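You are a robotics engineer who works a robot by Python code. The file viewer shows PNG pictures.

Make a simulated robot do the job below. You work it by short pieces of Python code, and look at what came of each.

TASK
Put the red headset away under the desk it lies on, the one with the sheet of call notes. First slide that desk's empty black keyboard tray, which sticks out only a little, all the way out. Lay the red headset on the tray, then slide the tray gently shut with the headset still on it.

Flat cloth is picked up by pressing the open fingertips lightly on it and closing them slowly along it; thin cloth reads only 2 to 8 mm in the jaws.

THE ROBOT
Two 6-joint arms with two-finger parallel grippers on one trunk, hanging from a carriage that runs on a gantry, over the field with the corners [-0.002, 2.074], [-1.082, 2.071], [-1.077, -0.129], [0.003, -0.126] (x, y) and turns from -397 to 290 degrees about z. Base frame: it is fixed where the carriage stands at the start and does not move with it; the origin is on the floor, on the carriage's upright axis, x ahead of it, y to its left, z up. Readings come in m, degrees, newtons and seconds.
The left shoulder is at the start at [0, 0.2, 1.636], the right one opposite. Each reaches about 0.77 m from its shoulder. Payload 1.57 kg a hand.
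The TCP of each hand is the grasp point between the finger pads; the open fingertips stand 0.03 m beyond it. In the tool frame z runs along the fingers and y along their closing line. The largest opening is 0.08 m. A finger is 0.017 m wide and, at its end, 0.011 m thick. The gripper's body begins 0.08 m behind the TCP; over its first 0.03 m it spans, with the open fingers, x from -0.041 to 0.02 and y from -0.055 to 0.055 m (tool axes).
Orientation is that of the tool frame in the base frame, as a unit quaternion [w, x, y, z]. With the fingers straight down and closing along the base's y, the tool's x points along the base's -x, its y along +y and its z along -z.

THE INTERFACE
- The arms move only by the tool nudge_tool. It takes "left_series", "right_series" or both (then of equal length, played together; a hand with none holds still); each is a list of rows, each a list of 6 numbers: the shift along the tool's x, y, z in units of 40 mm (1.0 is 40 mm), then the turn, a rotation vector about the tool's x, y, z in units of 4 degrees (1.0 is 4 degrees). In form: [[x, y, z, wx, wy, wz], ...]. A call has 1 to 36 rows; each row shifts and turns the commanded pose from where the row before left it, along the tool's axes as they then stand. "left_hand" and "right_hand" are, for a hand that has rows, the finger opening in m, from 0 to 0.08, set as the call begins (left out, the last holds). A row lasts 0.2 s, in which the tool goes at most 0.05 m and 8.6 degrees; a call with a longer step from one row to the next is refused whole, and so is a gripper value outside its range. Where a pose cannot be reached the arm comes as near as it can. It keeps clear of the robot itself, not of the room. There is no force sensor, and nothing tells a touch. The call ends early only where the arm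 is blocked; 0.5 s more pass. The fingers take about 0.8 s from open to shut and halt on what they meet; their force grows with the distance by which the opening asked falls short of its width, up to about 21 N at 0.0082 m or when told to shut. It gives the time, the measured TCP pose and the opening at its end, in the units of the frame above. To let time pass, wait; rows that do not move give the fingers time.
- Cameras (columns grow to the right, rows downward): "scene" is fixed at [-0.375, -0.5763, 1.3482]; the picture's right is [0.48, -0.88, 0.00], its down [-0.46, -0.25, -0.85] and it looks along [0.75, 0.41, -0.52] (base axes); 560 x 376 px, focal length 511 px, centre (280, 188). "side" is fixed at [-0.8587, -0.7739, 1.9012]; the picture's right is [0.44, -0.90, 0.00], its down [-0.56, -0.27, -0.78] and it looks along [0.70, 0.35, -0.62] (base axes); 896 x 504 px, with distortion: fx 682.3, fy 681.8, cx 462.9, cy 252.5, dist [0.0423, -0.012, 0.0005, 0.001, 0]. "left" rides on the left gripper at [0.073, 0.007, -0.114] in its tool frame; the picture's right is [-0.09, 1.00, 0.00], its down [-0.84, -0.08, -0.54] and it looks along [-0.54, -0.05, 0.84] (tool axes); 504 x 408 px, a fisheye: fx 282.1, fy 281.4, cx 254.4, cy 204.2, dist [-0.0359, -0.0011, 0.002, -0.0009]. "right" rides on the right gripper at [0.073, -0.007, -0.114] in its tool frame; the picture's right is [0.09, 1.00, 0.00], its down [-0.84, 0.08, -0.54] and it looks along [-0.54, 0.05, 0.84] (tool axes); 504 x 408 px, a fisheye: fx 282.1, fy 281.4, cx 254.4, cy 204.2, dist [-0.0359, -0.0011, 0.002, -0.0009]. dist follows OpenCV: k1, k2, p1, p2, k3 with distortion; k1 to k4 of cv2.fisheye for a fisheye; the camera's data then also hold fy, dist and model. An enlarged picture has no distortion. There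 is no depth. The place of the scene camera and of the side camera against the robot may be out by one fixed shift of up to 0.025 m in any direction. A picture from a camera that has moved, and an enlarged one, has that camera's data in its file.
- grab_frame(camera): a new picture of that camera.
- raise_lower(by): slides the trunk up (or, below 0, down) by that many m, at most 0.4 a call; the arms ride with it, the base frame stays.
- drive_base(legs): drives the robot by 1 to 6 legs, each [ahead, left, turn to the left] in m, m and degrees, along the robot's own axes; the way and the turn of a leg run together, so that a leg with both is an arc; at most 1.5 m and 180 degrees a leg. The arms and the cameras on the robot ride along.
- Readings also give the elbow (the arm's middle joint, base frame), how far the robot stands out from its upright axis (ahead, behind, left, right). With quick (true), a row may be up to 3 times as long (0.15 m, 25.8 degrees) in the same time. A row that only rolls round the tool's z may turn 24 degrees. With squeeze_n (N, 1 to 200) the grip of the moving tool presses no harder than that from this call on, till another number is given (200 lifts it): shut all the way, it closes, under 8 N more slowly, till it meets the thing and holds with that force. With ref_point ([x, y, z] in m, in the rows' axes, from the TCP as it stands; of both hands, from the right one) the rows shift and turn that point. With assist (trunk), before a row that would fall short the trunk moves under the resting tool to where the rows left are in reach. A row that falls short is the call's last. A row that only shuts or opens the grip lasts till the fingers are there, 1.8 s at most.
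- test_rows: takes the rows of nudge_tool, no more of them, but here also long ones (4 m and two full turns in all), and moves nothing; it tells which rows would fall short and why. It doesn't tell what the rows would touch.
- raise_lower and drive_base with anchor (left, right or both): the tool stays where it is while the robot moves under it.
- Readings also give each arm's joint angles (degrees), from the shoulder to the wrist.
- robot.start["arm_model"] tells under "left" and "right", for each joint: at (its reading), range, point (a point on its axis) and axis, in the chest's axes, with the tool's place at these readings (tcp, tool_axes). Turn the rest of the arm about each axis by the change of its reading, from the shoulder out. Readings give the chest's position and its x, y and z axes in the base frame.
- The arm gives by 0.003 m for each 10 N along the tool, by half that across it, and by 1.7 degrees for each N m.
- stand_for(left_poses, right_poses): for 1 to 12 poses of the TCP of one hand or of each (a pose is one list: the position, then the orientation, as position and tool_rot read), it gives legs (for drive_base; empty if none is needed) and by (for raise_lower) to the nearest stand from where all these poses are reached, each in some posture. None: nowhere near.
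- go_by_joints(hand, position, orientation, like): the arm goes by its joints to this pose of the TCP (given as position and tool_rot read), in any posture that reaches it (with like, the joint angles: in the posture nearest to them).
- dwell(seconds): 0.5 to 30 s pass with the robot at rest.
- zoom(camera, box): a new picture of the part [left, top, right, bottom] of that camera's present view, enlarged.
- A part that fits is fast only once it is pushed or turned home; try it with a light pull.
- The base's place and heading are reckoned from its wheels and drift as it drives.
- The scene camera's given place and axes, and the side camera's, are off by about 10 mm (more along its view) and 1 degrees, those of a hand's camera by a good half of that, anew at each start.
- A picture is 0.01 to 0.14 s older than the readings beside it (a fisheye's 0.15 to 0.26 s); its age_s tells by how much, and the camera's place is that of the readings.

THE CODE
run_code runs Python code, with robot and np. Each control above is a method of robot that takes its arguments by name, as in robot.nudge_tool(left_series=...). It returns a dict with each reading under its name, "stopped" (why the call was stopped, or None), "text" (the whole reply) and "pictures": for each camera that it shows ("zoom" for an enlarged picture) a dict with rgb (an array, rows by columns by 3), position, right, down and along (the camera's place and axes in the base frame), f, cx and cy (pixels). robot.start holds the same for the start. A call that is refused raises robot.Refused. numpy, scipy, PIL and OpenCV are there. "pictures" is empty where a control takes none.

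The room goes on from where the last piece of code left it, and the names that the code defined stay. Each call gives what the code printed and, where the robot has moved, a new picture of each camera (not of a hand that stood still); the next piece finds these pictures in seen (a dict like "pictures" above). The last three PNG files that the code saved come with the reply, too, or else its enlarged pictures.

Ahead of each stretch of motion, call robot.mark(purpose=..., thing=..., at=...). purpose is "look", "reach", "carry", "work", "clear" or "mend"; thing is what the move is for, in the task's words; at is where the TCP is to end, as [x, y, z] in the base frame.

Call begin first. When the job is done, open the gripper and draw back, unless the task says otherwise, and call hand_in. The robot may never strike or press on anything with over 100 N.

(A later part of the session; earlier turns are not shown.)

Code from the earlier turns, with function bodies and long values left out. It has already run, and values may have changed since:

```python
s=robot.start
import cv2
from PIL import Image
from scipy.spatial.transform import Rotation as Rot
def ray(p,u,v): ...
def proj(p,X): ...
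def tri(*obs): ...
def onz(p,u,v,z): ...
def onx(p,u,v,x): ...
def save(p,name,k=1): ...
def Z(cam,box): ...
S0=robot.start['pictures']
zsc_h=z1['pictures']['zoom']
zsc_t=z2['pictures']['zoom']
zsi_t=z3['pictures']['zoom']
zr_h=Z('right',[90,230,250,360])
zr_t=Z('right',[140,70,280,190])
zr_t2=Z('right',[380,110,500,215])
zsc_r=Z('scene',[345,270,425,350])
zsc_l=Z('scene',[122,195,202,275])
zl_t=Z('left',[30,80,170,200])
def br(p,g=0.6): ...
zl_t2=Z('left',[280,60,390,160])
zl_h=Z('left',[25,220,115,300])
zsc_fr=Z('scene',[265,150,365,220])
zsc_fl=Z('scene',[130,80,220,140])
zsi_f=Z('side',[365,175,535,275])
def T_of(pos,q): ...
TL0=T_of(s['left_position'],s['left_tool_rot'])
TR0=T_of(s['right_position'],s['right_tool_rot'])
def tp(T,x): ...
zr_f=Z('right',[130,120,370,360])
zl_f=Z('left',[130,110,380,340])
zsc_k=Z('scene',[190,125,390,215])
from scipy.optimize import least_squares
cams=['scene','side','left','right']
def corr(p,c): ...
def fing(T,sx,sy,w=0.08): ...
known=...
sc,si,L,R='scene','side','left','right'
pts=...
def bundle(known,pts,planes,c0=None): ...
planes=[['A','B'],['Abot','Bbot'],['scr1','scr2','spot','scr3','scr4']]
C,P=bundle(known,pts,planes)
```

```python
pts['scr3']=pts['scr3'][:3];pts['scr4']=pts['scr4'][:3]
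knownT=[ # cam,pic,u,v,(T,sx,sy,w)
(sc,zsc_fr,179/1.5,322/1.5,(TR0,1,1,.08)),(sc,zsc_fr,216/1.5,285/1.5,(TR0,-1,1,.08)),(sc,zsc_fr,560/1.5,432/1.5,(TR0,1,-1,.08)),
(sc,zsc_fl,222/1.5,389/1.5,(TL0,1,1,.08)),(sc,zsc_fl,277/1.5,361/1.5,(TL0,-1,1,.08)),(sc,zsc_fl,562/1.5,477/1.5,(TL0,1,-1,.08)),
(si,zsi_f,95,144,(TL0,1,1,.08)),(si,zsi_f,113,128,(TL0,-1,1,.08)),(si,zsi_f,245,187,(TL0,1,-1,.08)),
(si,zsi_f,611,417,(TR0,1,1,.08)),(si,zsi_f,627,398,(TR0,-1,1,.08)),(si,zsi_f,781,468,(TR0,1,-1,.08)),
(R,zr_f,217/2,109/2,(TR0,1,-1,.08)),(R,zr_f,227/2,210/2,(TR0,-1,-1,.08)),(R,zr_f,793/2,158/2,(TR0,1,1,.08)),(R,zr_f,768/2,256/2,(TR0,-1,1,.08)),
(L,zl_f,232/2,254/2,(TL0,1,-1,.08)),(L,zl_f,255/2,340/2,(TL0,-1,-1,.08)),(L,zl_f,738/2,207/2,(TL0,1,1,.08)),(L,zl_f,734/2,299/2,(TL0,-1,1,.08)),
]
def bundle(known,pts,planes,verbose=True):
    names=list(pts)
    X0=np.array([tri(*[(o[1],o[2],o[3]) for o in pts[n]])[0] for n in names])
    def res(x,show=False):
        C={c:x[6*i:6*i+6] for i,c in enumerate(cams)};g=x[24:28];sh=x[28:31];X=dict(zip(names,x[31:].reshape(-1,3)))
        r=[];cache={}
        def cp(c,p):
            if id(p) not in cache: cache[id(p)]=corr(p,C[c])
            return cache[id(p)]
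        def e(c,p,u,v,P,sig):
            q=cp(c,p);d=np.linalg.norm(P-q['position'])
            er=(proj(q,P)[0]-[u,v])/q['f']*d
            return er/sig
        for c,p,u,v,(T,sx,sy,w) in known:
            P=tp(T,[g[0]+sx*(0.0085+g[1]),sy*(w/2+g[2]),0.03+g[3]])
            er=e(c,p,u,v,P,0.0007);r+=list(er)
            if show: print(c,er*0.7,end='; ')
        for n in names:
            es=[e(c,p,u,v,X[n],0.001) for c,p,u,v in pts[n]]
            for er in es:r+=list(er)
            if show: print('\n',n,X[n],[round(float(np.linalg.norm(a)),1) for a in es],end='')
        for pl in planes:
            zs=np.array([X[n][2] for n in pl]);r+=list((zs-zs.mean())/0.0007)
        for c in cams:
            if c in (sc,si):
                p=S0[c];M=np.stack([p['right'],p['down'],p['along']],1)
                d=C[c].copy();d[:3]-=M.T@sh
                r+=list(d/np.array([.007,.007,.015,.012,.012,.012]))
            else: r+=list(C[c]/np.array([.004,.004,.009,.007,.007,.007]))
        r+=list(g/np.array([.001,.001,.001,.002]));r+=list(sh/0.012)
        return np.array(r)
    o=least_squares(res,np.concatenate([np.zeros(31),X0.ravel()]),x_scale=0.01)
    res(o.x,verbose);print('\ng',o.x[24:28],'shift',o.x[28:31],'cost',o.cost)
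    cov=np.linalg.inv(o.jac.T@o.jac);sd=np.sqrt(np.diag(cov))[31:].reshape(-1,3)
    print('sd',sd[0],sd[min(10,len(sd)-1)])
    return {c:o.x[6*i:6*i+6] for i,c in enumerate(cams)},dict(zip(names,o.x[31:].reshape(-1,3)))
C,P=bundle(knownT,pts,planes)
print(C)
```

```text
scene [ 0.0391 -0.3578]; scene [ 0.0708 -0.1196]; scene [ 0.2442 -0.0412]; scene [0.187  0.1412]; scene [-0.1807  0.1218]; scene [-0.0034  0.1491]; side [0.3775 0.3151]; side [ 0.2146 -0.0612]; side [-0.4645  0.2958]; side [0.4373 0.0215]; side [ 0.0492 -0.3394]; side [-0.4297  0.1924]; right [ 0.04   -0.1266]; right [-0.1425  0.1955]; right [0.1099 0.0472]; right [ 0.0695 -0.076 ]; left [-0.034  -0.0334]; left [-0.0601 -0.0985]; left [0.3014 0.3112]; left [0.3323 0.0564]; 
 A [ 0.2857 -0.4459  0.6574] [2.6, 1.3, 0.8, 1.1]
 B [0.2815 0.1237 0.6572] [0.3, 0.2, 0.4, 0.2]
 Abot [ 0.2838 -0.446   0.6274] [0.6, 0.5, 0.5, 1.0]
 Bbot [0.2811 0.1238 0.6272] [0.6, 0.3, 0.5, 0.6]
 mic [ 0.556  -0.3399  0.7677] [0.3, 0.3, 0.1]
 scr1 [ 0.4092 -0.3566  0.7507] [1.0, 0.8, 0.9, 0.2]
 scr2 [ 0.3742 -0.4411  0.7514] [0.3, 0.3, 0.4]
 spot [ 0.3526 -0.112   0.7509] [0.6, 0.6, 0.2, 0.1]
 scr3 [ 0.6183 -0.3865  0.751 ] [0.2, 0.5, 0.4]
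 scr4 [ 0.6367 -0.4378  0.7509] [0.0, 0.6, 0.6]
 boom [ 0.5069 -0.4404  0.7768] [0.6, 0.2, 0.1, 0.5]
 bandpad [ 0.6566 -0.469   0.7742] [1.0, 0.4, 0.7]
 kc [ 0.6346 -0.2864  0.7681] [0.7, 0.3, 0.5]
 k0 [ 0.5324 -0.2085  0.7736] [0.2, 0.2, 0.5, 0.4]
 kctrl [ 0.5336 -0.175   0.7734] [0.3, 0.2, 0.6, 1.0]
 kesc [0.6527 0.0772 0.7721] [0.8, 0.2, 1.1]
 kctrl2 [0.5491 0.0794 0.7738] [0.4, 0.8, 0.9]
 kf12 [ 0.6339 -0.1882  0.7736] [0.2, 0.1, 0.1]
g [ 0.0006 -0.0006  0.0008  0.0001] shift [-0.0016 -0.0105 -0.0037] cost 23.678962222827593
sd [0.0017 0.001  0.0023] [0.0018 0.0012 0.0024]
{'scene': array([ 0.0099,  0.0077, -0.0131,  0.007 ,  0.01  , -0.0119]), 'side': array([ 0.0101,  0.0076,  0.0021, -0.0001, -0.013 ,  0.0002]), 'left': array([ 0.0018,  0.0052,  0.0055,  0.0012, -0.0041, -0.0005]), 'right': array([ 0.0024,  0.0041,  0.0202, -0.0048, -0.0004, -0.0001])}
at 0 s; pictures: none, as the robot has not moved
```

```python
def K(c,p): return corr(p,C[c])
def ony(p,u,v,y):
    o,d=ray(p,u,v);return o+d*(y-o[1])/d[1]
print('lip back top L',onz(K(L,zl_t2),408/1.5,299/1.5,0.6572),onz(K(sc,zsc_l),250/1.5,289/1.5,0.6572))
print('lip front top L',onz(K(L,zl_t2),411/1.5,265/1.5,0.6572))
print('lip back top R',onz(K(R,zr_t),109,212,0.6572),onz(K(R,zr_t),500,246,0.6572),'front',onz(K(R,zr_t),500,226,0.6572))
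# desk front edge
print('desk edge',[onz(K(R,zr_f),u/2,v/2,0.751) for u,v in((230,235),(760,272))],[onz(K(sc,zsc_k),u/2,v/2,0.751) for u,v in((0,559),(590,750))])
print('desk under',[onx(K(sc,zsc_k),u/2,v/2,0.338) for u,v in((0,611),(420,750))])
# tray left edge: the same line from two cameras
def line_tri(p1,a,b,p2,pl):
    o,d1=ray(p1,*a);_,d2=ray(p1,*b);n=np.cross(d1,d2)
    out=[]
    for u,v in pl:
        o2,d=ray(p2,u,v);out.append(o2+d*(n@(o-o2))/(n@d))
    return out
print('tray left edge',line_tri(K(L,zl_t2),(398/1.5,305/1.5),(375/1.5,576/1.5),K(sc,zsc_l),[(278/1.5,297/1.5),(540/1.5,94/1.5)]))
print('tray right edge',line_tri(K(R,zr_t),(116,216),(124,310),K(L,zl_t),[(257/1.5,401/1.5),(333/1.5,535/1.5)]))
print('bracket',tri((K(sc,zsc_r),545/1.5,287/1.5),(K(si,zsi_t),659,321)))
print('desk right edge',[onz(K(L,zl_h),u/1.5,v/1.5,0.751) for u,v in((0,172),(367,553))])
zsc_h2=Z('scene',[410,168,504,240]); zsi_h=Z('side',[545,215,640,285]); zr_h2=Z('right',[110,250,180,310])
save(zsc_h2,'a.png',2);save(zsi_h,'b.png',1.2);save(zr_h2,'c.png',1.5)
```

```text
lip back top L [0.2901 0.1239 0.6572] [0.289  0.1241 0.6572]
lip front top L [0.2814 0.1238 0.6572]
lip back top R [ 0.292  -0.4461  0.6572] [ 0.291  -0.2702  0.6572] front [ 0.2822 -0.2715  0.6572]
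desk edge [array([ 0.3488, -0.4093,  0.751 ]), array([ 0.3465, -0.2169,  0.751 ])] [array([0.3448, 0.0121, 0.751 ]), array([ 0.3472, -0.2414,  0.751 ])]
desk under [array([0.338 , 0.0087, 0.732 ]), array([ 0.338 , -0.1781,  0.7338])]
tray left edge [array([0.3009, 0.1247, 0.6461]), array([0.4376, 0.1255, 0.6466])]
tray right edge [array([ 0.2964, -0.446 ,  0.648 ]), array([ 0.3754, -0.4467,  0.6478])]
bracket (array([ 0.3869, -0.4628,  0.6264]), [0.0004, 0.0004])
desk right edge [array([ 0.4471, -0.5978,  0.751 ]), array([ 0.6947, -0.5934,  0.751 ])]
at 0 s; pictures: a.png, b.png, c.png
```

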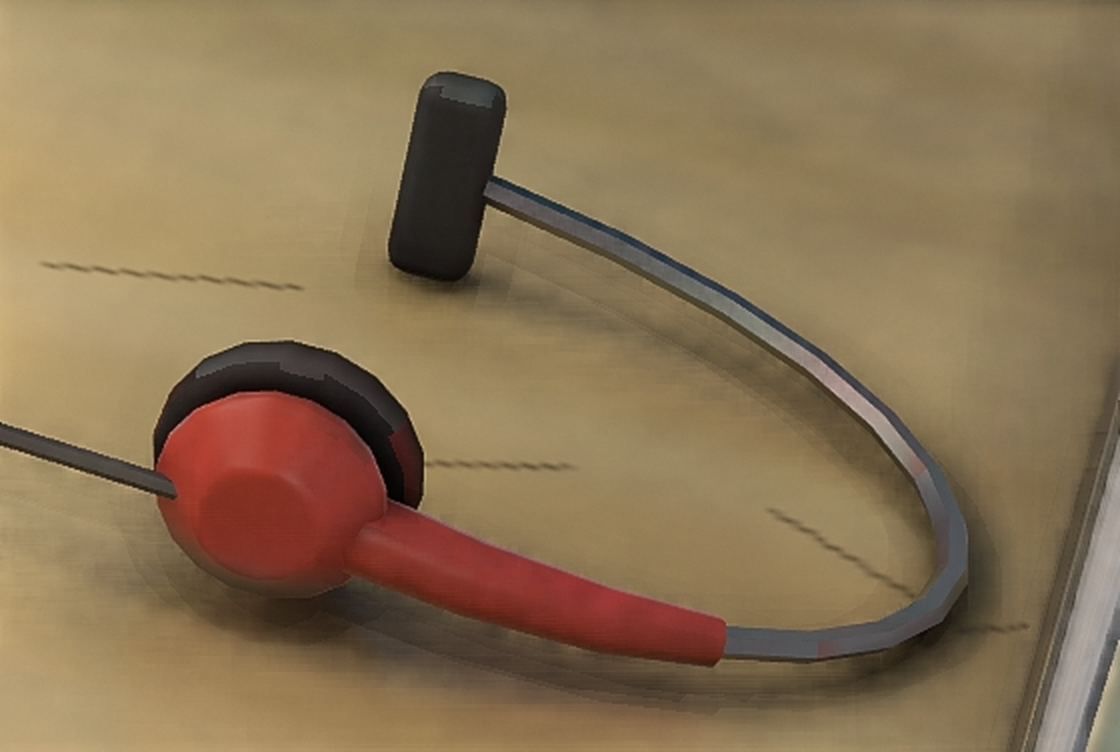

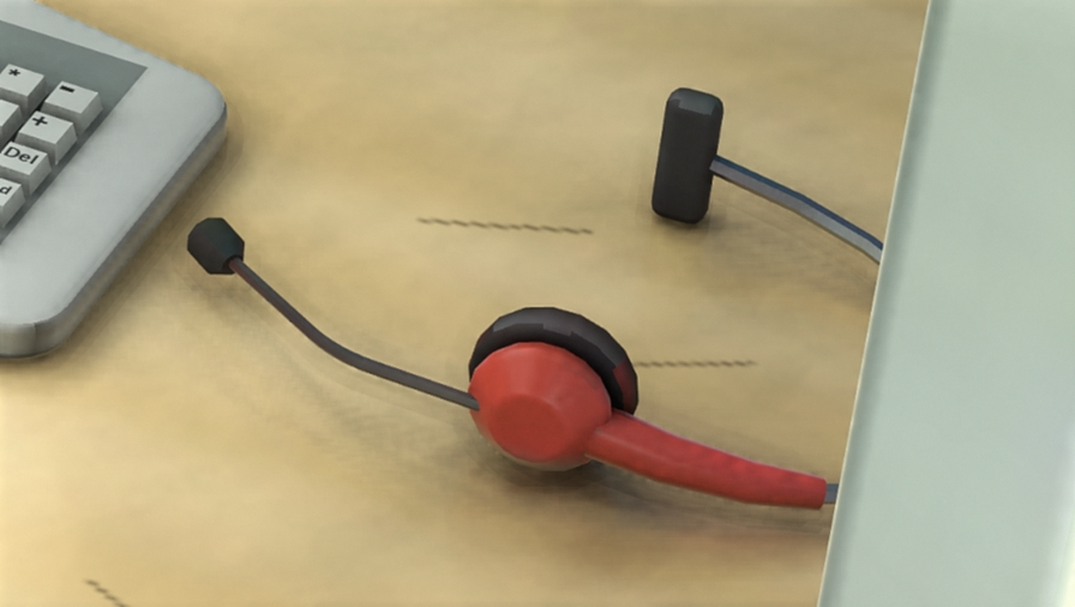

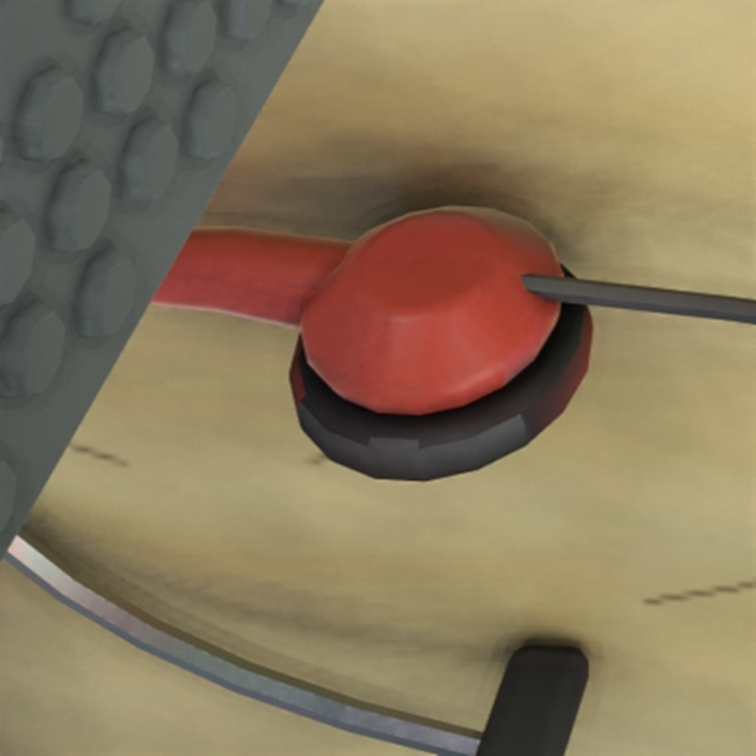

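```python
a,b,c,d=K(sc,zsc_h2),K(si,zsi_h),K(R,zr_h2),K(L,zl_h)
H={}
def t(n,*o):
    X,r=tri(*o);H[n]=X;print(n,X,r)
t('face',(a,255/2,517/2),(b,529/1.2,418/1.2),(c,422/1.5,270/1.5))
t('sleeve_end',(a,722/2,642/2),(b,825/1.2,493/1.2),(d,237/1.5,340/1.5))
t('sleeve0',(a,367/2,535/2),(b,600/1.2,435/1.2),(c,325/1.5,283/1.5))
t('padtop',(a,465/2,85/2),(b,695/1.2,98/1.2),(K(R,zr_h),258,314))
t('bandpad',(a,488/2,190/2),(b,714/1.2,165/1.2),(c,480/1.5,745/1.5))
t('boom',(a,174/2,487/2),(b,478/1.2,404/1.2),(c,525/1.5,283/1.5))
t('elbow',(K(sc,zsc_h),157,215),(b,335/1.2,353/1.2),(K(R,zr_h),347,162))
H['mic']=P['mic']
# band: intersect rays of the left camera with scene curve
cur=np.array([(488,190),(620,245),(730,305),(820,368),(885,425),(935,480),(957,535),(955,580),(930,615),(880,638),(810,647),(725,642)])/2
cu=np.array([cur[i]+(cur[i+1]-cur[i])*t_ for i in range(len(cur)-1) for t_ in np.linspace(0,1,20,endpoint=False)])
def oncurve(p,u,v,pc,cu):
    best=sorted([(sum(tri((p,u,v),(pc,*q))[1]),i) for i,q in enumerate(cu)])[:25]
    out=[]
    for e,i in best:
        if all(abs(i-j)>12 for _,j,_ in out): out.append((e,i,tri((p,u,v),(pc,*cu[i]))[0]))
    return out
for u,v in((234,375),(262,420),(300,455),(345,483),(400,505)):
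    print(u,v,oncurve(d,u/1.5,v/1.5,a,cu))
for u,v in((15,548),(130,625),(290,700)):
    print(u,v,oncurve(c,u/1.5,v/1.5,a,cu))
# cushion ring: fit disc
```

```text
face [ 0.5023 -0.458   0.7792] [0.0011, 0.0012, 0.0003]
sleeve_end [ 0.5304 -0.5427  0.7627] [0.0014, 0.0007, 0.0021]
sleeve0 [ 0.5109 -0.4777  0.7754] [0.0003, 0.0003, 0.0004]
padtop [ 0.6571 -0.4592  0.7963] [0.0004, 0.0007, 0.001]
bandpad [ 0.656  -0.4684  0.7743] [0.0001, 0.0003, 0.0003]
boom [ 0.506  -0.4414  0.7772] [0.0002, 0.0001, 0.0001]
elbow [ 0.5194 -0.3952  0.7702] [0.0031, 0.0028, 0.0003]
234 375 [(0.0002, 172, array([ 0.5604, -0.5713,  0.7558]))]
262 420 [(0.0002, 132, array([ 0.5895, -0.5772,  0.7558]))]
300 455 [(0.0002, 102, array([ 0.6107, -0.5697,  0.7589])), (0.0044, 89, array([ 0.6061, -0.5624,  0.7656]))]
345 483 [(0.0, 73, array([ 0.6249, -0.5519,  0.7645])), (0.0034, 60, array([ 0.6181, -0.5424,  0.7723]))]
400 505 [(0.0, 49, array([ 0.6388, -0.5309,  0.7674])), (0.0024, 36, array([ 0.6282, -0.5178,  0.7775]))]
15 548 [(0.0, 94, array([ 0.6195, -0.5654,  0.7579])), (0.004, 81, array([ 0.6066, -0.5579,  0.7691]))]
130 625 [(0.0002, 61, array([ 0.6358, -0.5426,  0.7635])), (0.0036, 48, array([ 0.613 , -0.5311,  0.7804]))]
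290 700 [(0.0, 26, array([ 0.6404, -0.5053,  0.7757])), (0.0018, 11, array([ 0.6018, -0.4896,  0.8005]))]
at 0 s; pictures: none, as the robot has not moved
```

```python
zsi_L=Z('side',[70,150,310,300]); zsi_R=Z('side',[640,310,896,460])
save(br(zsi_L,0.7),'a.png',1.2);save(br(zsi_R,0.7),'b.png',1.2)
ks=K(si,S0['side']);kc=K(sc,S0['scene'])
print('partition top', [ony(ks,u,v,-0.60) for u,v in((648,195),(728,45),(640,215))])
print('partition foot', onz(K(L,zl_t),505/1.5,186/1.5,0.0))
print('monitor', tri((ks,561,88),(kc,387,9)))
```

```text
partition top [array([ 0.2872, -0.6   ,  1.1594]), array([ 1.1171, -0.6   ,  1.1592]), array([ 0.2405, -0.6   ,  1.1419])]
partition foot [ 0.2168 -0.6164  0.    ]
monitor (array([ 0.7746, -0.2439,  1.1066]), [0.0021, 0.0021])
at 0 s; pictures: a.png, b.png
```

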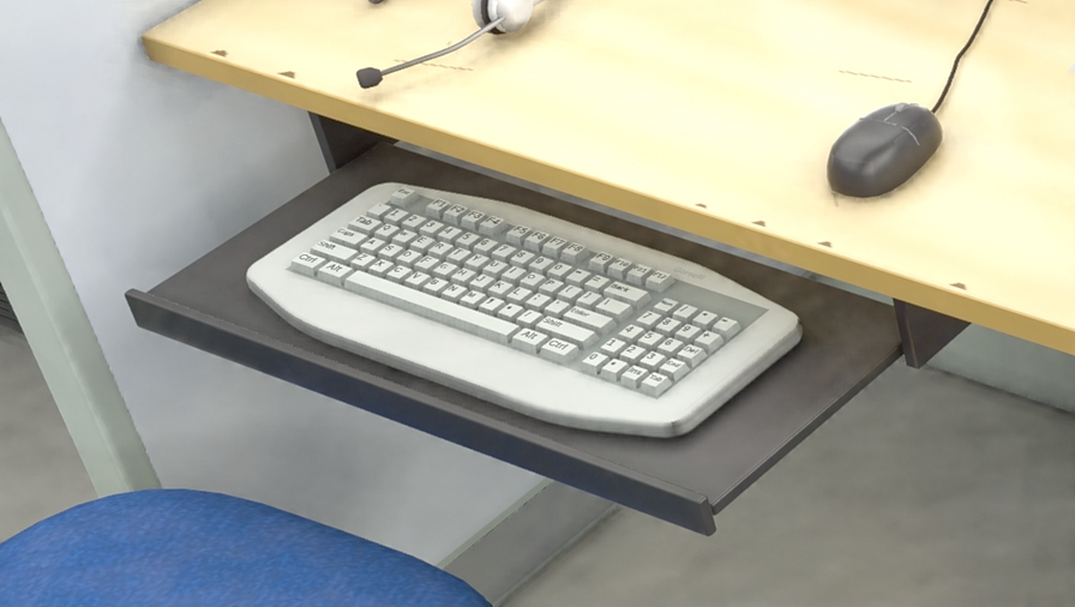

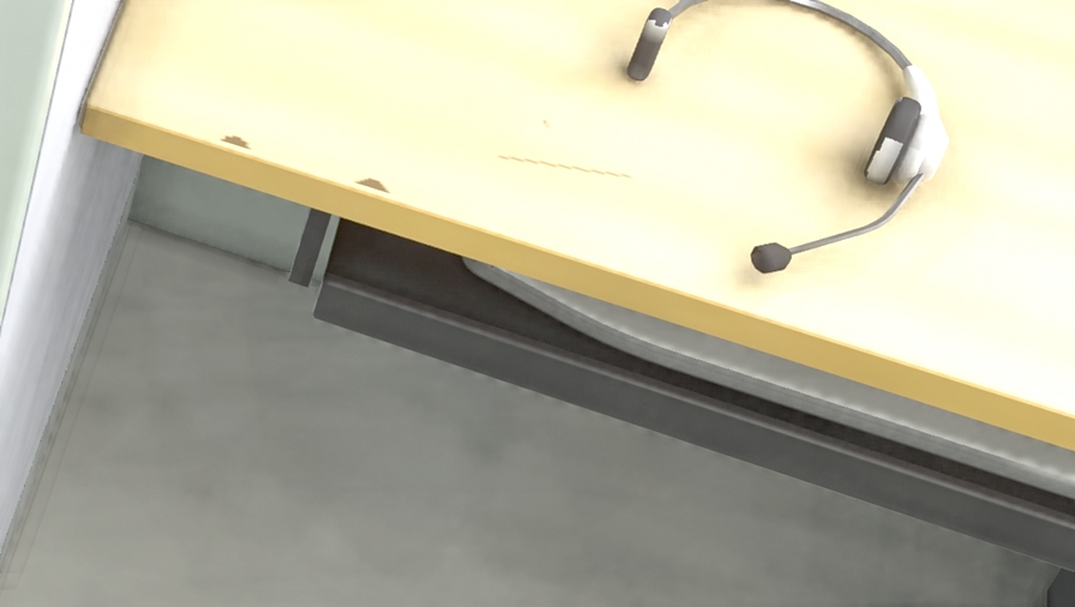

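```python
a,b=K(si,zsi_L),K(si,zsi_R)
print('left lip',onz(a,125/1.2,295/1.2,0.6572),onz(a,708/1.2,503/1.2,0.6572))
print('left bot',onz(a,136/1.2,326/1.2,0.6272),onz(a,711/1.2,535/1.2,0.6272))
print('left tray back corner',onz(a,380/1.2,143/1.2,0.647),onz(a,600/1.2,205/1.2,0.647))
print('left bracket',onz(a,918/1.2,368/1.2,0.6264))
print('left desk edge',onz(a,141/1.2,36/1.2,0.751),onz(a,1074/1.2,325/1.2,0.751))
print('right lip',onz(b,323/1.2,283/1.2,0.6572),onz(b,314/1.2,316/1.2,0.6272),onz(b,1030/1.2,597/1.2,0.6272))
print('right bracket',onz(b,308/1.2,287/1.2,0.6264))
print('right desk edge',onz(b,86/1.2,105/1.2,0.751),onz(b,1074/1.2,415/1.2,0.751))
print('chair',onz(ks,180,305,0.47),onz(ks,100,390,0.47),onz(ks,70,350,0.6))
AM=robot.start['arm_model']
def fk(hand,q,full=False):
    m=AM[hand];T=np.eye(4);ps=[]
    for i in range(7):
        ax=np.array(m['axis'][i],float);pt=np.array(m['point'][i],float)
        ps.append(tp(T,pt))
        if np.linalg.norm(ax)<0.5: continue
        Rm=Rot.from_rotvec(ax/np.linalg.norm(ax)*np.radians(q[i]-m['at'][i])).as_matrix()
        M=np.eye(4);M[:3,:3]=Rm;M[:3,3]=pt-Rm@pt;T=T@M
    E=np.eye(4);E[:3,:3]=np.array(m['tool_axes']).T;E[:3,3]=m['tcp']
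    return (T@E,ps) if full else T@E
def chest(x,y,h,z):
    T=np.eye(4);T[:3,:3]=Rot.from_euler('z',h,degrees=True).as_matrix();T[:3,3]=[x,y,z];return T
def ik(hand,T,Tc,q0):
    Tg=np.linalg.inv(Tc)@T;rg=np.array(AM[hand]['range'],float);idx=[0,1,3,4,5,6]
    def f(x):
        q=np.zeros(7);q[idx]=x;F=fk(hand,q)
        return np.r_[(F[:3,3]-Tg[:3,3])*1000,np.degrees(Rot.from_matrix(Tg[:3,:3].T@F[:3,:3]).as_rotvec())*3]
    x0=np.clip(np.array(q0,float)[idx],rg[idx,0]+.01,rg[idx,1]-.01)
    o=least_squares(f,x0,bounds=(rg[idx,0],rg[idx,1]),xtol=1e-5,ftol=1e-6)
    q=np.zeros(7);q[idx]=o.x
    return q,np.linalg.norm(o.fun)
def pose(p,z,x):
    z=np.array(z,float);z/=np.linalg.norm(z);x=np.array(x,float);x-=z*(x@z);x/=np.linalg.norm(x)
    T=np.eye(4);T[:3,:3]=np.stack([x,np.cross(z,x),z],1);T[:3,3]=p;return T
def q_of(T):
    q=Rot.from_matrix(T[:3,:3]).as_quat();return [float(q[3]),float(q[0]),float(q[1]),float(q[2])]
print(fk('right',s['right_joint angles']))
```

```text
left lip [0.1558 1.0376 0.6572] [0.1623 0.4634 0.6572]
left bot [0.1553 1.0397 0.6272] [0.1609 0.4678 0.6272]
left tray back corner [0.4112 1.0414 0.647 ] [0.4219 0.8091 0.647 ]
left bracket [0.3814 0.46   0.6264]
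left desk edge [0.3373 1.1887 0.751 ] [0.3474 0.271  0.751 ]
right lip [ 0.3645 -0.812   0.6572] [ 0.3659 -0.8129  0.6272] [ 0.338  -1.1918  0.6272]
right bracket [ 0.3878 -0.8053  0.6264]
right desk edge [ 0.348  -0.6617  0.751 ] [ 0.3518 -1.17    0.751 ]
chair [0.1321 0.6991 0.47  ] [-0.2109  0.6415  0.47  ] [-0.2097  0.6902  0.6   ]
[[-1.     -0.     -0.      0.24  ]
 [ 0.      1.     -0.0001 -0.3167]
 [ 0.     -0.0001 -1.     -0.6772]
 [ 0.      0.      0.      1.    ]]
at 0 s; pictures: none, as the robot has not moved
```

```python
a,b,c=K(sc,zsc_h2),K(si,zsi_h),K(R,zr_h2)
rings={
'cup':[(a,2,[(158,470),(172,432),(200,407),(235,393),(275,391),(310,400),(345,424),(375,460),(386,500),(165,515),(190,555),(225,583),(270,597),(310,596),(345,580)]),
       (c,1.5,[(302,325),(307,360),(335,390),(375,410),(420,414),(470,405),(515,378),(548,340),(562,295),(555,250),(530,224),(490,209),(450,206),(410,214),(370,231)]),
       (b,1.2,[(470,385),(484,360),(510,345),(545,342),(575,355),(600,382),(611,410),(474,420),(500,452),(535,469),(570,468)])],
'cush':[(a,2,[(153,440),(165,395),(200,360),(245,342),(295,341),(345,357),(385,388),(412,425),(424,465),(422,500)]),
       (c,1.5,[(290,378),(298,425),(330,458),(375,478),(430,480),(485,468),(535,440),(572,400),(590,355),(592,320)]),
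       (b,1.2,[(469,365),(478,338),(505,315),(540,307),(580,314),(612,337),(632,368),(638,398)])],
'face':[(a,2,[(205,505),(215,478),(245,466),(285,475),(308,505),(305,545),(275,563),(235,555),(210,532)]),
       (c,1.5,[(355,280),(372,303),(410,315),(455,305),(485,280),(492,250),(470,228),(430,222),(385,235),(360,258)])]}
def fres(x):
    o=x[:3];ax=np.array([1,x[3],x[4]]);ax/=np.linalg.norm(ax);r=[]
    for n,(d_,rad) in zip(('face','cup','cush'),((0,x[5]),(x[6],x[7]),(x[8],x[9]))):
        cc=o+ax*d_
        for p,k,l in rings[n]:
            for u,v in l:
                oo,dd=ray(p,u/k,v/k);X=oo+dd*((cc-oo)@ax)/(dd@ax)
                r.append((np.linalg.norm(X-cc)-rad)*1000)
    return r
o=least_squares(fres,[0.502,-0.458,0.779,0,0,0.01,0.012,0.023,0.028,0.027],x_scale=0.01)
print(o.x,np.std(o.fun))
zl_w=Z('side',[130,120,215,180]); save(zl_w,'a.png',1)
zr_w=Z('side',[780,295,885,390]); save(zr_w,'b.png',1)
```

```text
[ 0.502  -0.4579  0.7786 -0.0162 -0.1229  0.0104  0.0114  0.0218  0.0252
  0.0263] 0.43621399787805126
at 0 s; pictures: a.png, b.png
```

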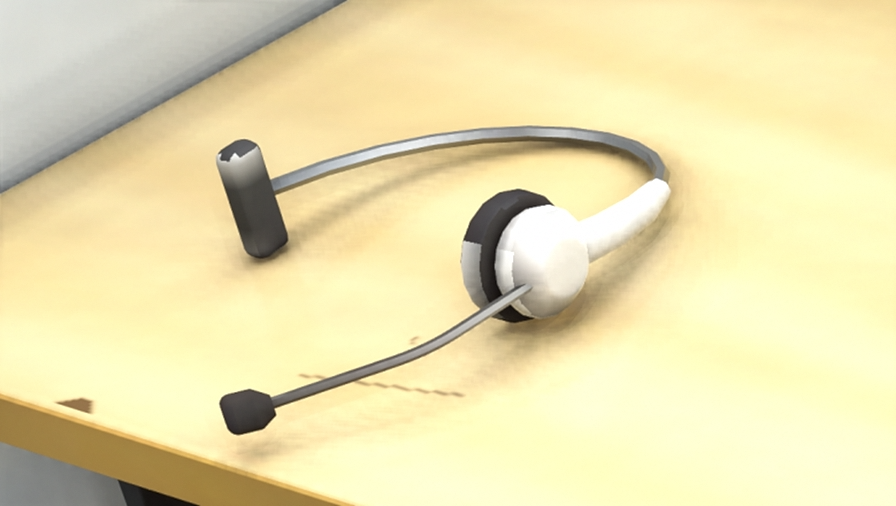

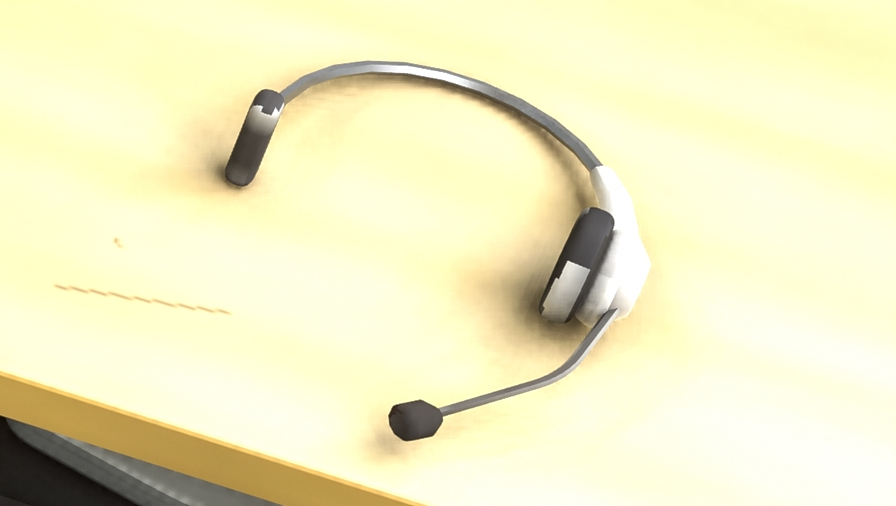

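```python
def tdir(psi,phi):
    # forward tilt psi (to +x), side tilt phi (to -y); closing line stays in the x-z plane for psi=0
    return Rot.from_euler('y',-psi,degrees=True).apply(Rot.from_euler('x',-phi,degrees=True).apply([0,0,-1.]))
def hp(p,psi,phi,yaw=0):
    Rm=Rot.from_euler('z',yaw,degrees=True)*Rot.from_euler('y',-psi,degrees=True)*Rot.from_euler('x',-phi,degrees=True)
    T=pose(p,[0,0,-1],[0,-1,0]);T[:3,:3]=Rm.as_matrix()@T[:3,:3];return T
def aik(T,Tc,hand='right'):
    # analytic, non-flipped; returns j1,j2,j4,j5,j6 and margins
    Tg=np.linalg.inv(Tc)@T;t=Tg[:3,2];w=Tg[:3,3]-0.225*t-np.array([0,-0.1996 if hand=='right' else 0.1996,0])
    l1,l2=0.3045,0.2375
    r=np.hypot(w[0],w[1]);D=np.linalg.norm(w);az=np.arctan2(w[1],w[0])
    if D>l1+l2: return None
    e=np.arccos((D*D-l1*l1-l2*l2)/(2*l1*l2));a=np.arctan2(r,-w[2])-np.arcsin(l2*np.sin(e)/D);f=a+e
    er=np.array([np.cos(az),np.sin(az),0]);fd=er*np.sin(f)+np.array([0,0,-np.cos(f)]);up=er*np.cos(f)+np.array([0,0,np.sin(f)])
    al=np.degrees(np.arccos(t@fd))
    return np.degrees(az),np.degrees(a),np.degrees(e),al,D,r
cup=np.array([0.5175,-0.458,0.777])
def poses(psi,phi,yl=-0.2,yp=-0.22):
    g=hp(cup-0.016*tdir(psi,phi),psi,phi)
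    return {'lip':hp([0.287,yl,0.679],0,0),'out':hp([0.14,yl,0.679],0,0),'g':g,'pre':hp(g[:3,3]+[-0.01,0.012,0.06],psi+12,phi),
      'place':hp([0.225,yp,0.689],psi,phi),'hov':hp([0.18,yp,0.76],psi,phi),
      'p0':hp(np.array([0.14,yl,0.64])-0.03*tdir(25,0),25,0),'p1':hp(np.array([0.37,yl,0.64])-0.03*tdir(40,0),40,0)}
out=[]
for psi in(0,4):
  for phi in(10,15,20,25):
    for h in range(20,66,5):
      for z in np.arange(1.28,1.42,0.005):
        Tc=chest(0,-0.122,h,z);m=[]
        for n,T in poses(psi,phi).items():
            r=aik(T,Tc)
            if r is None: m.append((-99,n));continue
            m.append((min(55-r[3],(0.542-r[4])*1000,107-abs(r[0])),n))
        out.append((min(m),psi,phi,h,round(z,3)))
out.sort(reverse=True)
for o in out[:12]:print(o)
print([o for o in out if o[3]==35][:3]);print([o for o in out if o[1]==0][:3])
```

```text
((np.float64(-11.545482726463717), 'pre'), 4, 10, 65, np.float64(1.375))
((np.float64(-11.78730732728512), 'hov'), 4, 10, 60, np.float64(1.375))
((np.float64(-12.782918992632545), 'pre'), 4, 10, 65, np.float64(1.37))
((np.float64(-12.918261070549434), 'pre'), 4, 10, 60, np.float64(1.37))
((np.float64(-13.895211537127153), 'hov'), 4, 10, 55, np.float64(1.37))
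((np.float64(-14.00993908620778), 'pre'), 4, 10, 65, np.float64(1.365))
((np.float64(-14.143643308022007), 'pre'), 4, 10, 60, np.float64(1.365))
((np.float64(-14.593447629183075), 'pre'), 0, 10, 65, np.float64(1.375))
((np.float64(-14.862732964198784), 'pre'), 0, 10, 60, np.float64(1.375))
((np.float64(-14.895991823365364), 'hov'), 4, 10, 50, np.float64(1.37))
((np.float64(-14.944601881010541), 'hov'), 4, 10, 55, np.float64(1.365))
((np.float64(-15.227426807087113), 'pre'), 4, 10, 65, np.float64(1.36))
[((np.float64(-19.62885355879901), 'hov'), 4, 10, 35, np.float64(1.36)), ((np.float64(-20.752451969207968), 'hov'), 4, 10, 35, np.float64(1.355)), ((np.float64(-21.872826957251135), 'hov'), 4, 10, 35, np.float64(1.35))]
[((np.float64(-14.593447629183075), 'pre'), 0, 10, 65, np.float64(1.375)), ((np.float64(-14.862732964198784), 'pre'), 0, 10, 60, np.float64(1.375)), ((np.float64(-15.749703157629341), 'hov'), 0, 15, 65, np.float64(1.375))]
at 0 s; pictures: none, as the robot has not moved
```

```python
def band(T,h,by=-0.122,hand='right',bx=0):
    ok=[]
    for z in np.arange(1.05,1.637,0.002):
        r=aik(T,chest(bx,by,h,z),hand)
        if r is not None and r[3]<54.5 and r[2]>4 and abs(r[0])<106: ok.append(z)
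    return (round(ok[0],3),round(ok[-1],3)) if ok else None
def fmt(b): return 'none' if b is None else '%.3f-%.3f'%b
for h in(25,35,45,55):
  for psi,phi in((0,0),(0,10),(4,10),(4,20),(8,15)):
    print(h,psi,phi,'  '.join(n+' '+fmt(band(T,h)) for n,T in poses(psi,phi).items()))
g=hp(cup-0.016*tdir(4,10),4,10)
for gg in (g,hp(cup-0.016*tdir(0,0),0,0),hp(cup-0.016*tdir(0,25),0,25)):
    print(robot.stand_for(right_poses=[list(map(float,gg[:3,3]))+q_of(gg)]).get('text'))
```

```text
25 0 0 lip 1.346-1.394  out 1.338-1.432  g none  pre 1.412-1.434  place 1.356-1.430  hov 1.422-1.510  p0 1.358-1.400  p1 1.160-1.352
25 0 10 lip 1.346-1.394  out 1.338-1.432  g none  pre 1.410-1.444  place 1.376-1.418  hov 1.450-1.500  p0 1.358-1.400  p1 1.160-1.352
25 4 10 lip 1.346-1.394  out 1.338-1.432  g 1.336-1.340  pre 1.404-1.456  place 1.370-1.422  hov 1.444-1.502  p0 1.358-1.400  p1 1.160-1.352
25 4 20 lip 1.346-1.394  out 1.338-1.432  g 1.336-1.340  pre 1.400-1.450  place 1.384-1.400  hov 1.464-1.482  p0 1.358-1.400  p1 1.160-1.352
25 8 15 lip 1.346-1.394  out 1.338-1.432  g 1.342-1.358  pre 1.390-1.464  place 1.376-1.414  hov 1.454-1.494  p0 1.358-1.400  p1 1.160-1.352
35 0 0 lip 1.348-1.410  out 1.330-1.438  g none  pre 1.428-1.456  place 1.350-1.440  hov 1.412-1.518  p0 1.372-1.398  p1 1.156-1.362
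35 0 10 lip 1.348-1.410  out 1.330-1.438  g 1.350-1.350  pre 1.424-1.468  place 1.376-1.430  hov 1.448-1.508  p0 1.372-1.398  p1 1.156-1.362
35 4 10 lip 1.348-1.410  out 1.330-1.438  g 1.360-1.370  pre 1.414-1.476  place 1.368-1.432  hov 1.444-1.510  p0 1.372-1.398  p1 1.156-1.362
35 4 20 lip 1.348-1.410  out 1.330-1.438  g 1.358-1.370  pre 1.408-1.474  place 1.390-1.412  hov 1.468-1.490  p0 1.372-1.398  p1 1.156-1.362
35 8 15 lip 1.348-1.410  out 1.330-1.438  g 1.360-1.386  pre 1.398-1.484  place 1.378-1.424  hov 1.458-1.500  p0 1.372-1.398  p1 1.156-1.362
45 0 0 lip 1.346-1.420  out 1.318-1.440  g none  pre 1.438-1.470  place 1.340-1.446  hov 1.396-1.522  p0 1.378-1.396  p1 1.144-1.368
45 0 10 lip 1.346-1.420  out 1.318-1.440  g 1.366-1.372  pre 1.430-1.482  place 1.372-1.438  hov 1.444-1.514  p0 1.378-1.396  p1 1.144-1.368
45 4 10 lip 1.346-1.420  out 1.318-1.440  g 1.372-1.388  pre 1.420-1.490  place 1.364-1.440  hov 1.440-1.514  p0 1.378-1.396  p1 1.144-1.368
45 4 20 lip 1.346-1.420  out 1.318-1.440  g 1.368-1.390  pre 1.410-1.490  place 1.394-1.422  hov 1.470-1.498  p0 1.378-1.396  p1 1.144-1.368
45 8 15 lip 1.346-1.420  out 1.318-1.440  g 1.368-1.404  pre 1.400-1.496  place 1.378-1.432  hov 1.460-1.506  p0 1.378-1.396  p1 1.144-1.368
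55 0 0 lip 1.340-1.430  out 1.308-1.442  g 1.362-1.362  pre 1.442-1.474  place 1.328-1.450  hov 1.376-1.526  p0 none  p1 1.112-1.374
55 0 10 lip 1.340-1.430  out 1.308-1.442  g 1.374-1.382  pre 1.432-1.488  place 1.362-1.444  hov 1.436-1.520  p0 none  p1 1.112-1.374
55 4 10 lip 1.340-1.430  out 1.308-1.442  g 1.376-1.396  pre 1.422-1.496  place 1.354-1.446  hov 1.436-1.518  p0 none  p1 1.112-1.374
55 4 20 lip 1.340-1.430  out 1.308-1.442  g 1.372-1.402  pre 1.406-1.498  place 1.392-1.430  hov 1.470-1.504  p0 none  p1 1.112-1.374
55 8 15 lip 1.340-1.430  out 1.308-1.442  g 1.370-1.412  pre 1.398-1.502  place 1.374-1.438  hov 1.460-1.510  p0 none  p1 1.112-1.374
legs: None
by: None
legs: None
by: None
legs: [[-0.0021, -0.126, 0.0], [0.0, 0.0, 30.0]]
by: -0.5
at 0 s; pictures: scene, side
```

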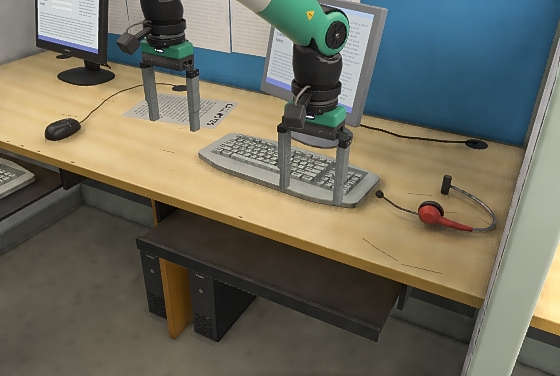

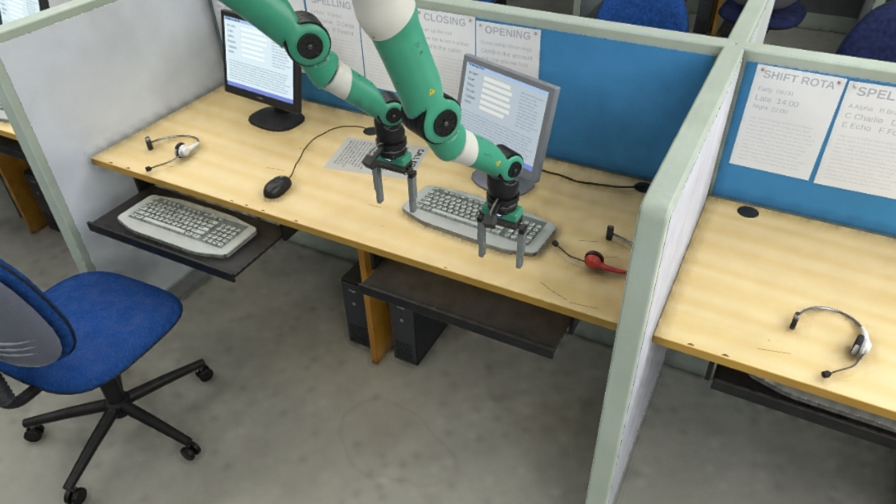

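```python
from scipy.interpolate import PchipInterpolator
from scipy.spatial.transform import Slerp
def rows_from(T0,Ts):
    rows=[];T=T0
    for N in Ts:
        D=np.linalg.inv(T)@N
        rows.append([float(v) for v in np.r_[D[:3,3]/0.04,np.degrees(Rot.from_matrix(D[:3,:3]).as_rotvec())/4]]);T=N
    return rows
def path(Ts,v=0.03,w=6.0,n=None,ease=True):
    Ps=np.array([T[:3,3] for T in Ts]);R0=Rot.from_matrix(Ts[0][:3,:3])
    Rv=np.array([(R0.inv()*Rot.from_matrix(T[:3,:3])).as_rotvec() for T in Ts])
    seg=np.maximum(np.linalg.norm(np.diff(Ps,axis=0),axis=1)/v,np.degrees(np.linalg.norm(np.diff(Rv,axis=0),axis=1))/w)
    u=np.r_[0,np.cumsum(np.maximum(seg,1e-3))];f=PchipInterpolator(u,np.c_[Ps,Rv])
    if n is None: n=int(np.ceil(u[-1]*(1.25 if ease else 1)))+(1 if ease else 0)
    t=np.arange(1,n+1)/n
    if ease:
        a=0.2;vm=1/(1-a)
        t=np.where(t<a,vm*t*t/(2*a),np.where(t>1-a,1-vm*(1-t)**2/(2*a),vm*(t-a/2)))
    out=[]
    for x in f(t*u[-1]):
        T=np.eye(4);T[:3,3]=x[:3];T[:3,:3]=(R0*Rot.from_rotvec(x[3:])).as_matrix();out.append(T)
    return out
def show(r):
    global last
    last=r
    for k in('stopped','time','right_position','right_tool_rot','right_grip_width','right_joint angles','left_position','robot x, y, heading','chest position'):
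        print(k,r.get(k),end=' | ')
    print()
def TR(r=None):
    r=r or last;return T_of(r['right_position'],r['right_tool_rot'])
def TL(r=None):
    r=r or last;return T_of(r['left_position'],r['left_tool_rot'])
th=np.radians(45);d=np.array([-0.001,-0.1245])
c_,s_=np.cos(-th/2),np.sin(-th/2)
leg=(th/2)/np.sin(th/2)*np.array([c_*d[0]-s_*d[1],s_*d[0]+c_*d[1]])
print(leg)
robot.mark(purpose='reach',thing='keyboard tray',at=[0.287,-0.14,0.679])
r=robot.drive_base(legs=[[float(leg[0]),float(leg[1]),45.0]]);show(r)
```

```text
[-0.0498 -0.1176]
stopped None | time 2.5 | right_position [0.3915, -0.1781, 0.9596] | right_tool_rot [0.0, -0.38, 0.925, 0.0] | right_grip_width 0.0799 | right_joint angles [25.9, 11.6, 0.0, 43.4, 0.0, -55.0, -25.9] | left_position [0.2115, 0.0504, 1.0016] | robot x, y, heading [-0.0049, -0.1225, 44.9] | chest position [-0.0015, -0.1218, 1.6358] |
at 2 s; pictures: scene, right, left, side
```

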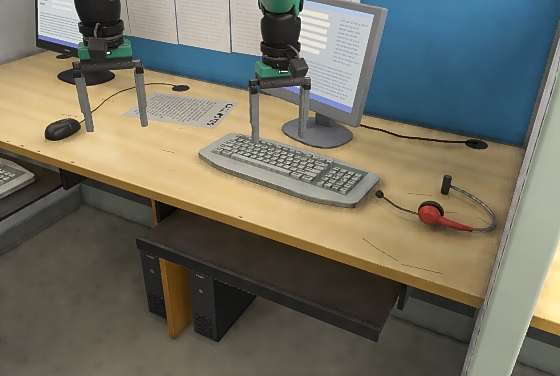

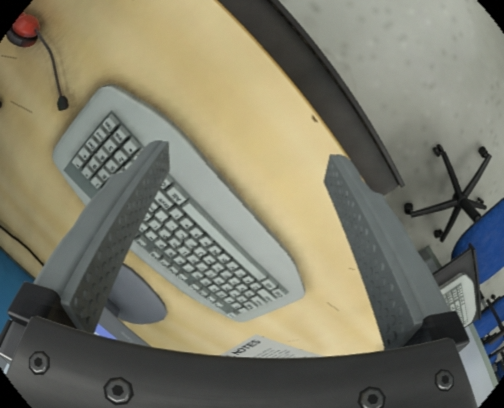

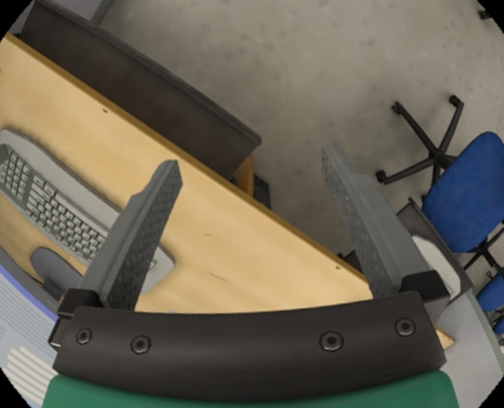

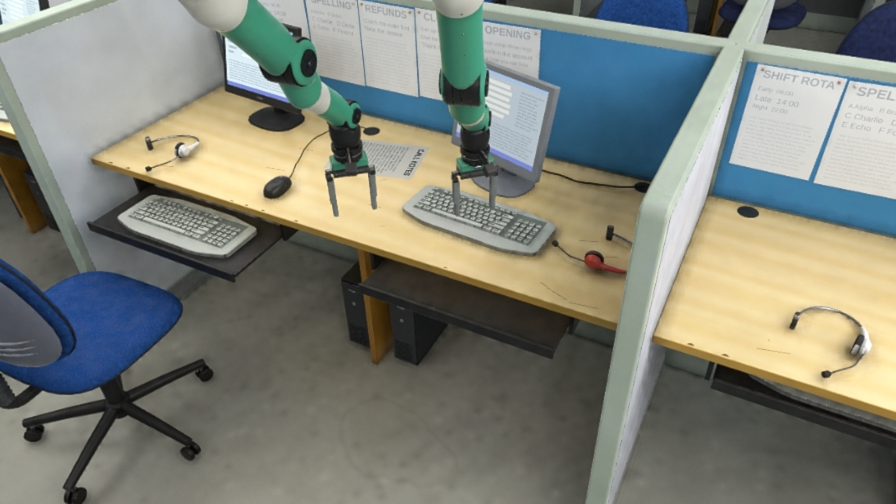

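```python
print({k:v for k,v in seen['scene'].items() if k!='rgb'})
S1=dict(seen);TR1=TR();TL1=TL()
zr1=Z('right',[0,0,200,200]);zr1b=Z('right',[220,90,420,340]);zl1=Z('left',[0,60,280,300])
def overlay(c,p,Pd,name,k=2,g=1):
    im=cv2.resize(br(p,g),None,fx=k,fy=k,interpolation=cv2.INTER_CUBIC).copy();q=K(c,p)
    for n,X in Pd.items():
        if (np.array(X)-q['position'])@q['along']<=0: continue
        u,v=proj(q,X)[0]*k
        if 0<=u<im.shape[1] and 0<=v<im.shape[0]:
            cv2.circle(im,(int(round(u)),int(round(v))),3,(255,0,255),1);cv2.putText(im,n,(int(u)+6,int(v)-6),0,0.45,(255,0,255),1);print(n,(round(u),round(v)),end=' ')
    print();Image.fromarray(im).save(name)
overlay(R,zr1,P,'a.png');overlay(R,zr1b,P,'b.png');overlay(L,zl1,P,'c.png')
```

```text
{'position': array([-0.375 , -0.5763,  1.3482]), 'right': array([ 0.478 , -0.8783,  0.    ]), 'down': array([-0.4576, -0.2491, -0.8536]), 'along': array([ 0.7497,  0.408 , -0.521 ]), 'f': 511.2, 'cx': 280.0, 'cy': 188.0, 'age_s': 0.047}
A (811, 145) Abot (834, 199) mic (599, 790) scr1 (733, 532) scr2 (578, 196) scr3 (492, 794) scr4 (379, 741) boom (393, 508) bandpad (242, 718) kc (626, 941) k0 (814, 936) kctrl (853, 972) 
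B (766, 379) Bbot (739, 352) spot (431, 162) kesc (152, 824) kctrl2 (313, 746) 
B (965, 482) Bbot (965, 470) mic (59, 411) scr1 (55, 143) spot (588, 384) kc (163, 557) k0 (315, 520) kctrl (373, 551) kesc (659, 804) kctrl2 (715, 743) kf12 (323, 637)
at 2 s; pictures: a.png, b.png, c.png
```

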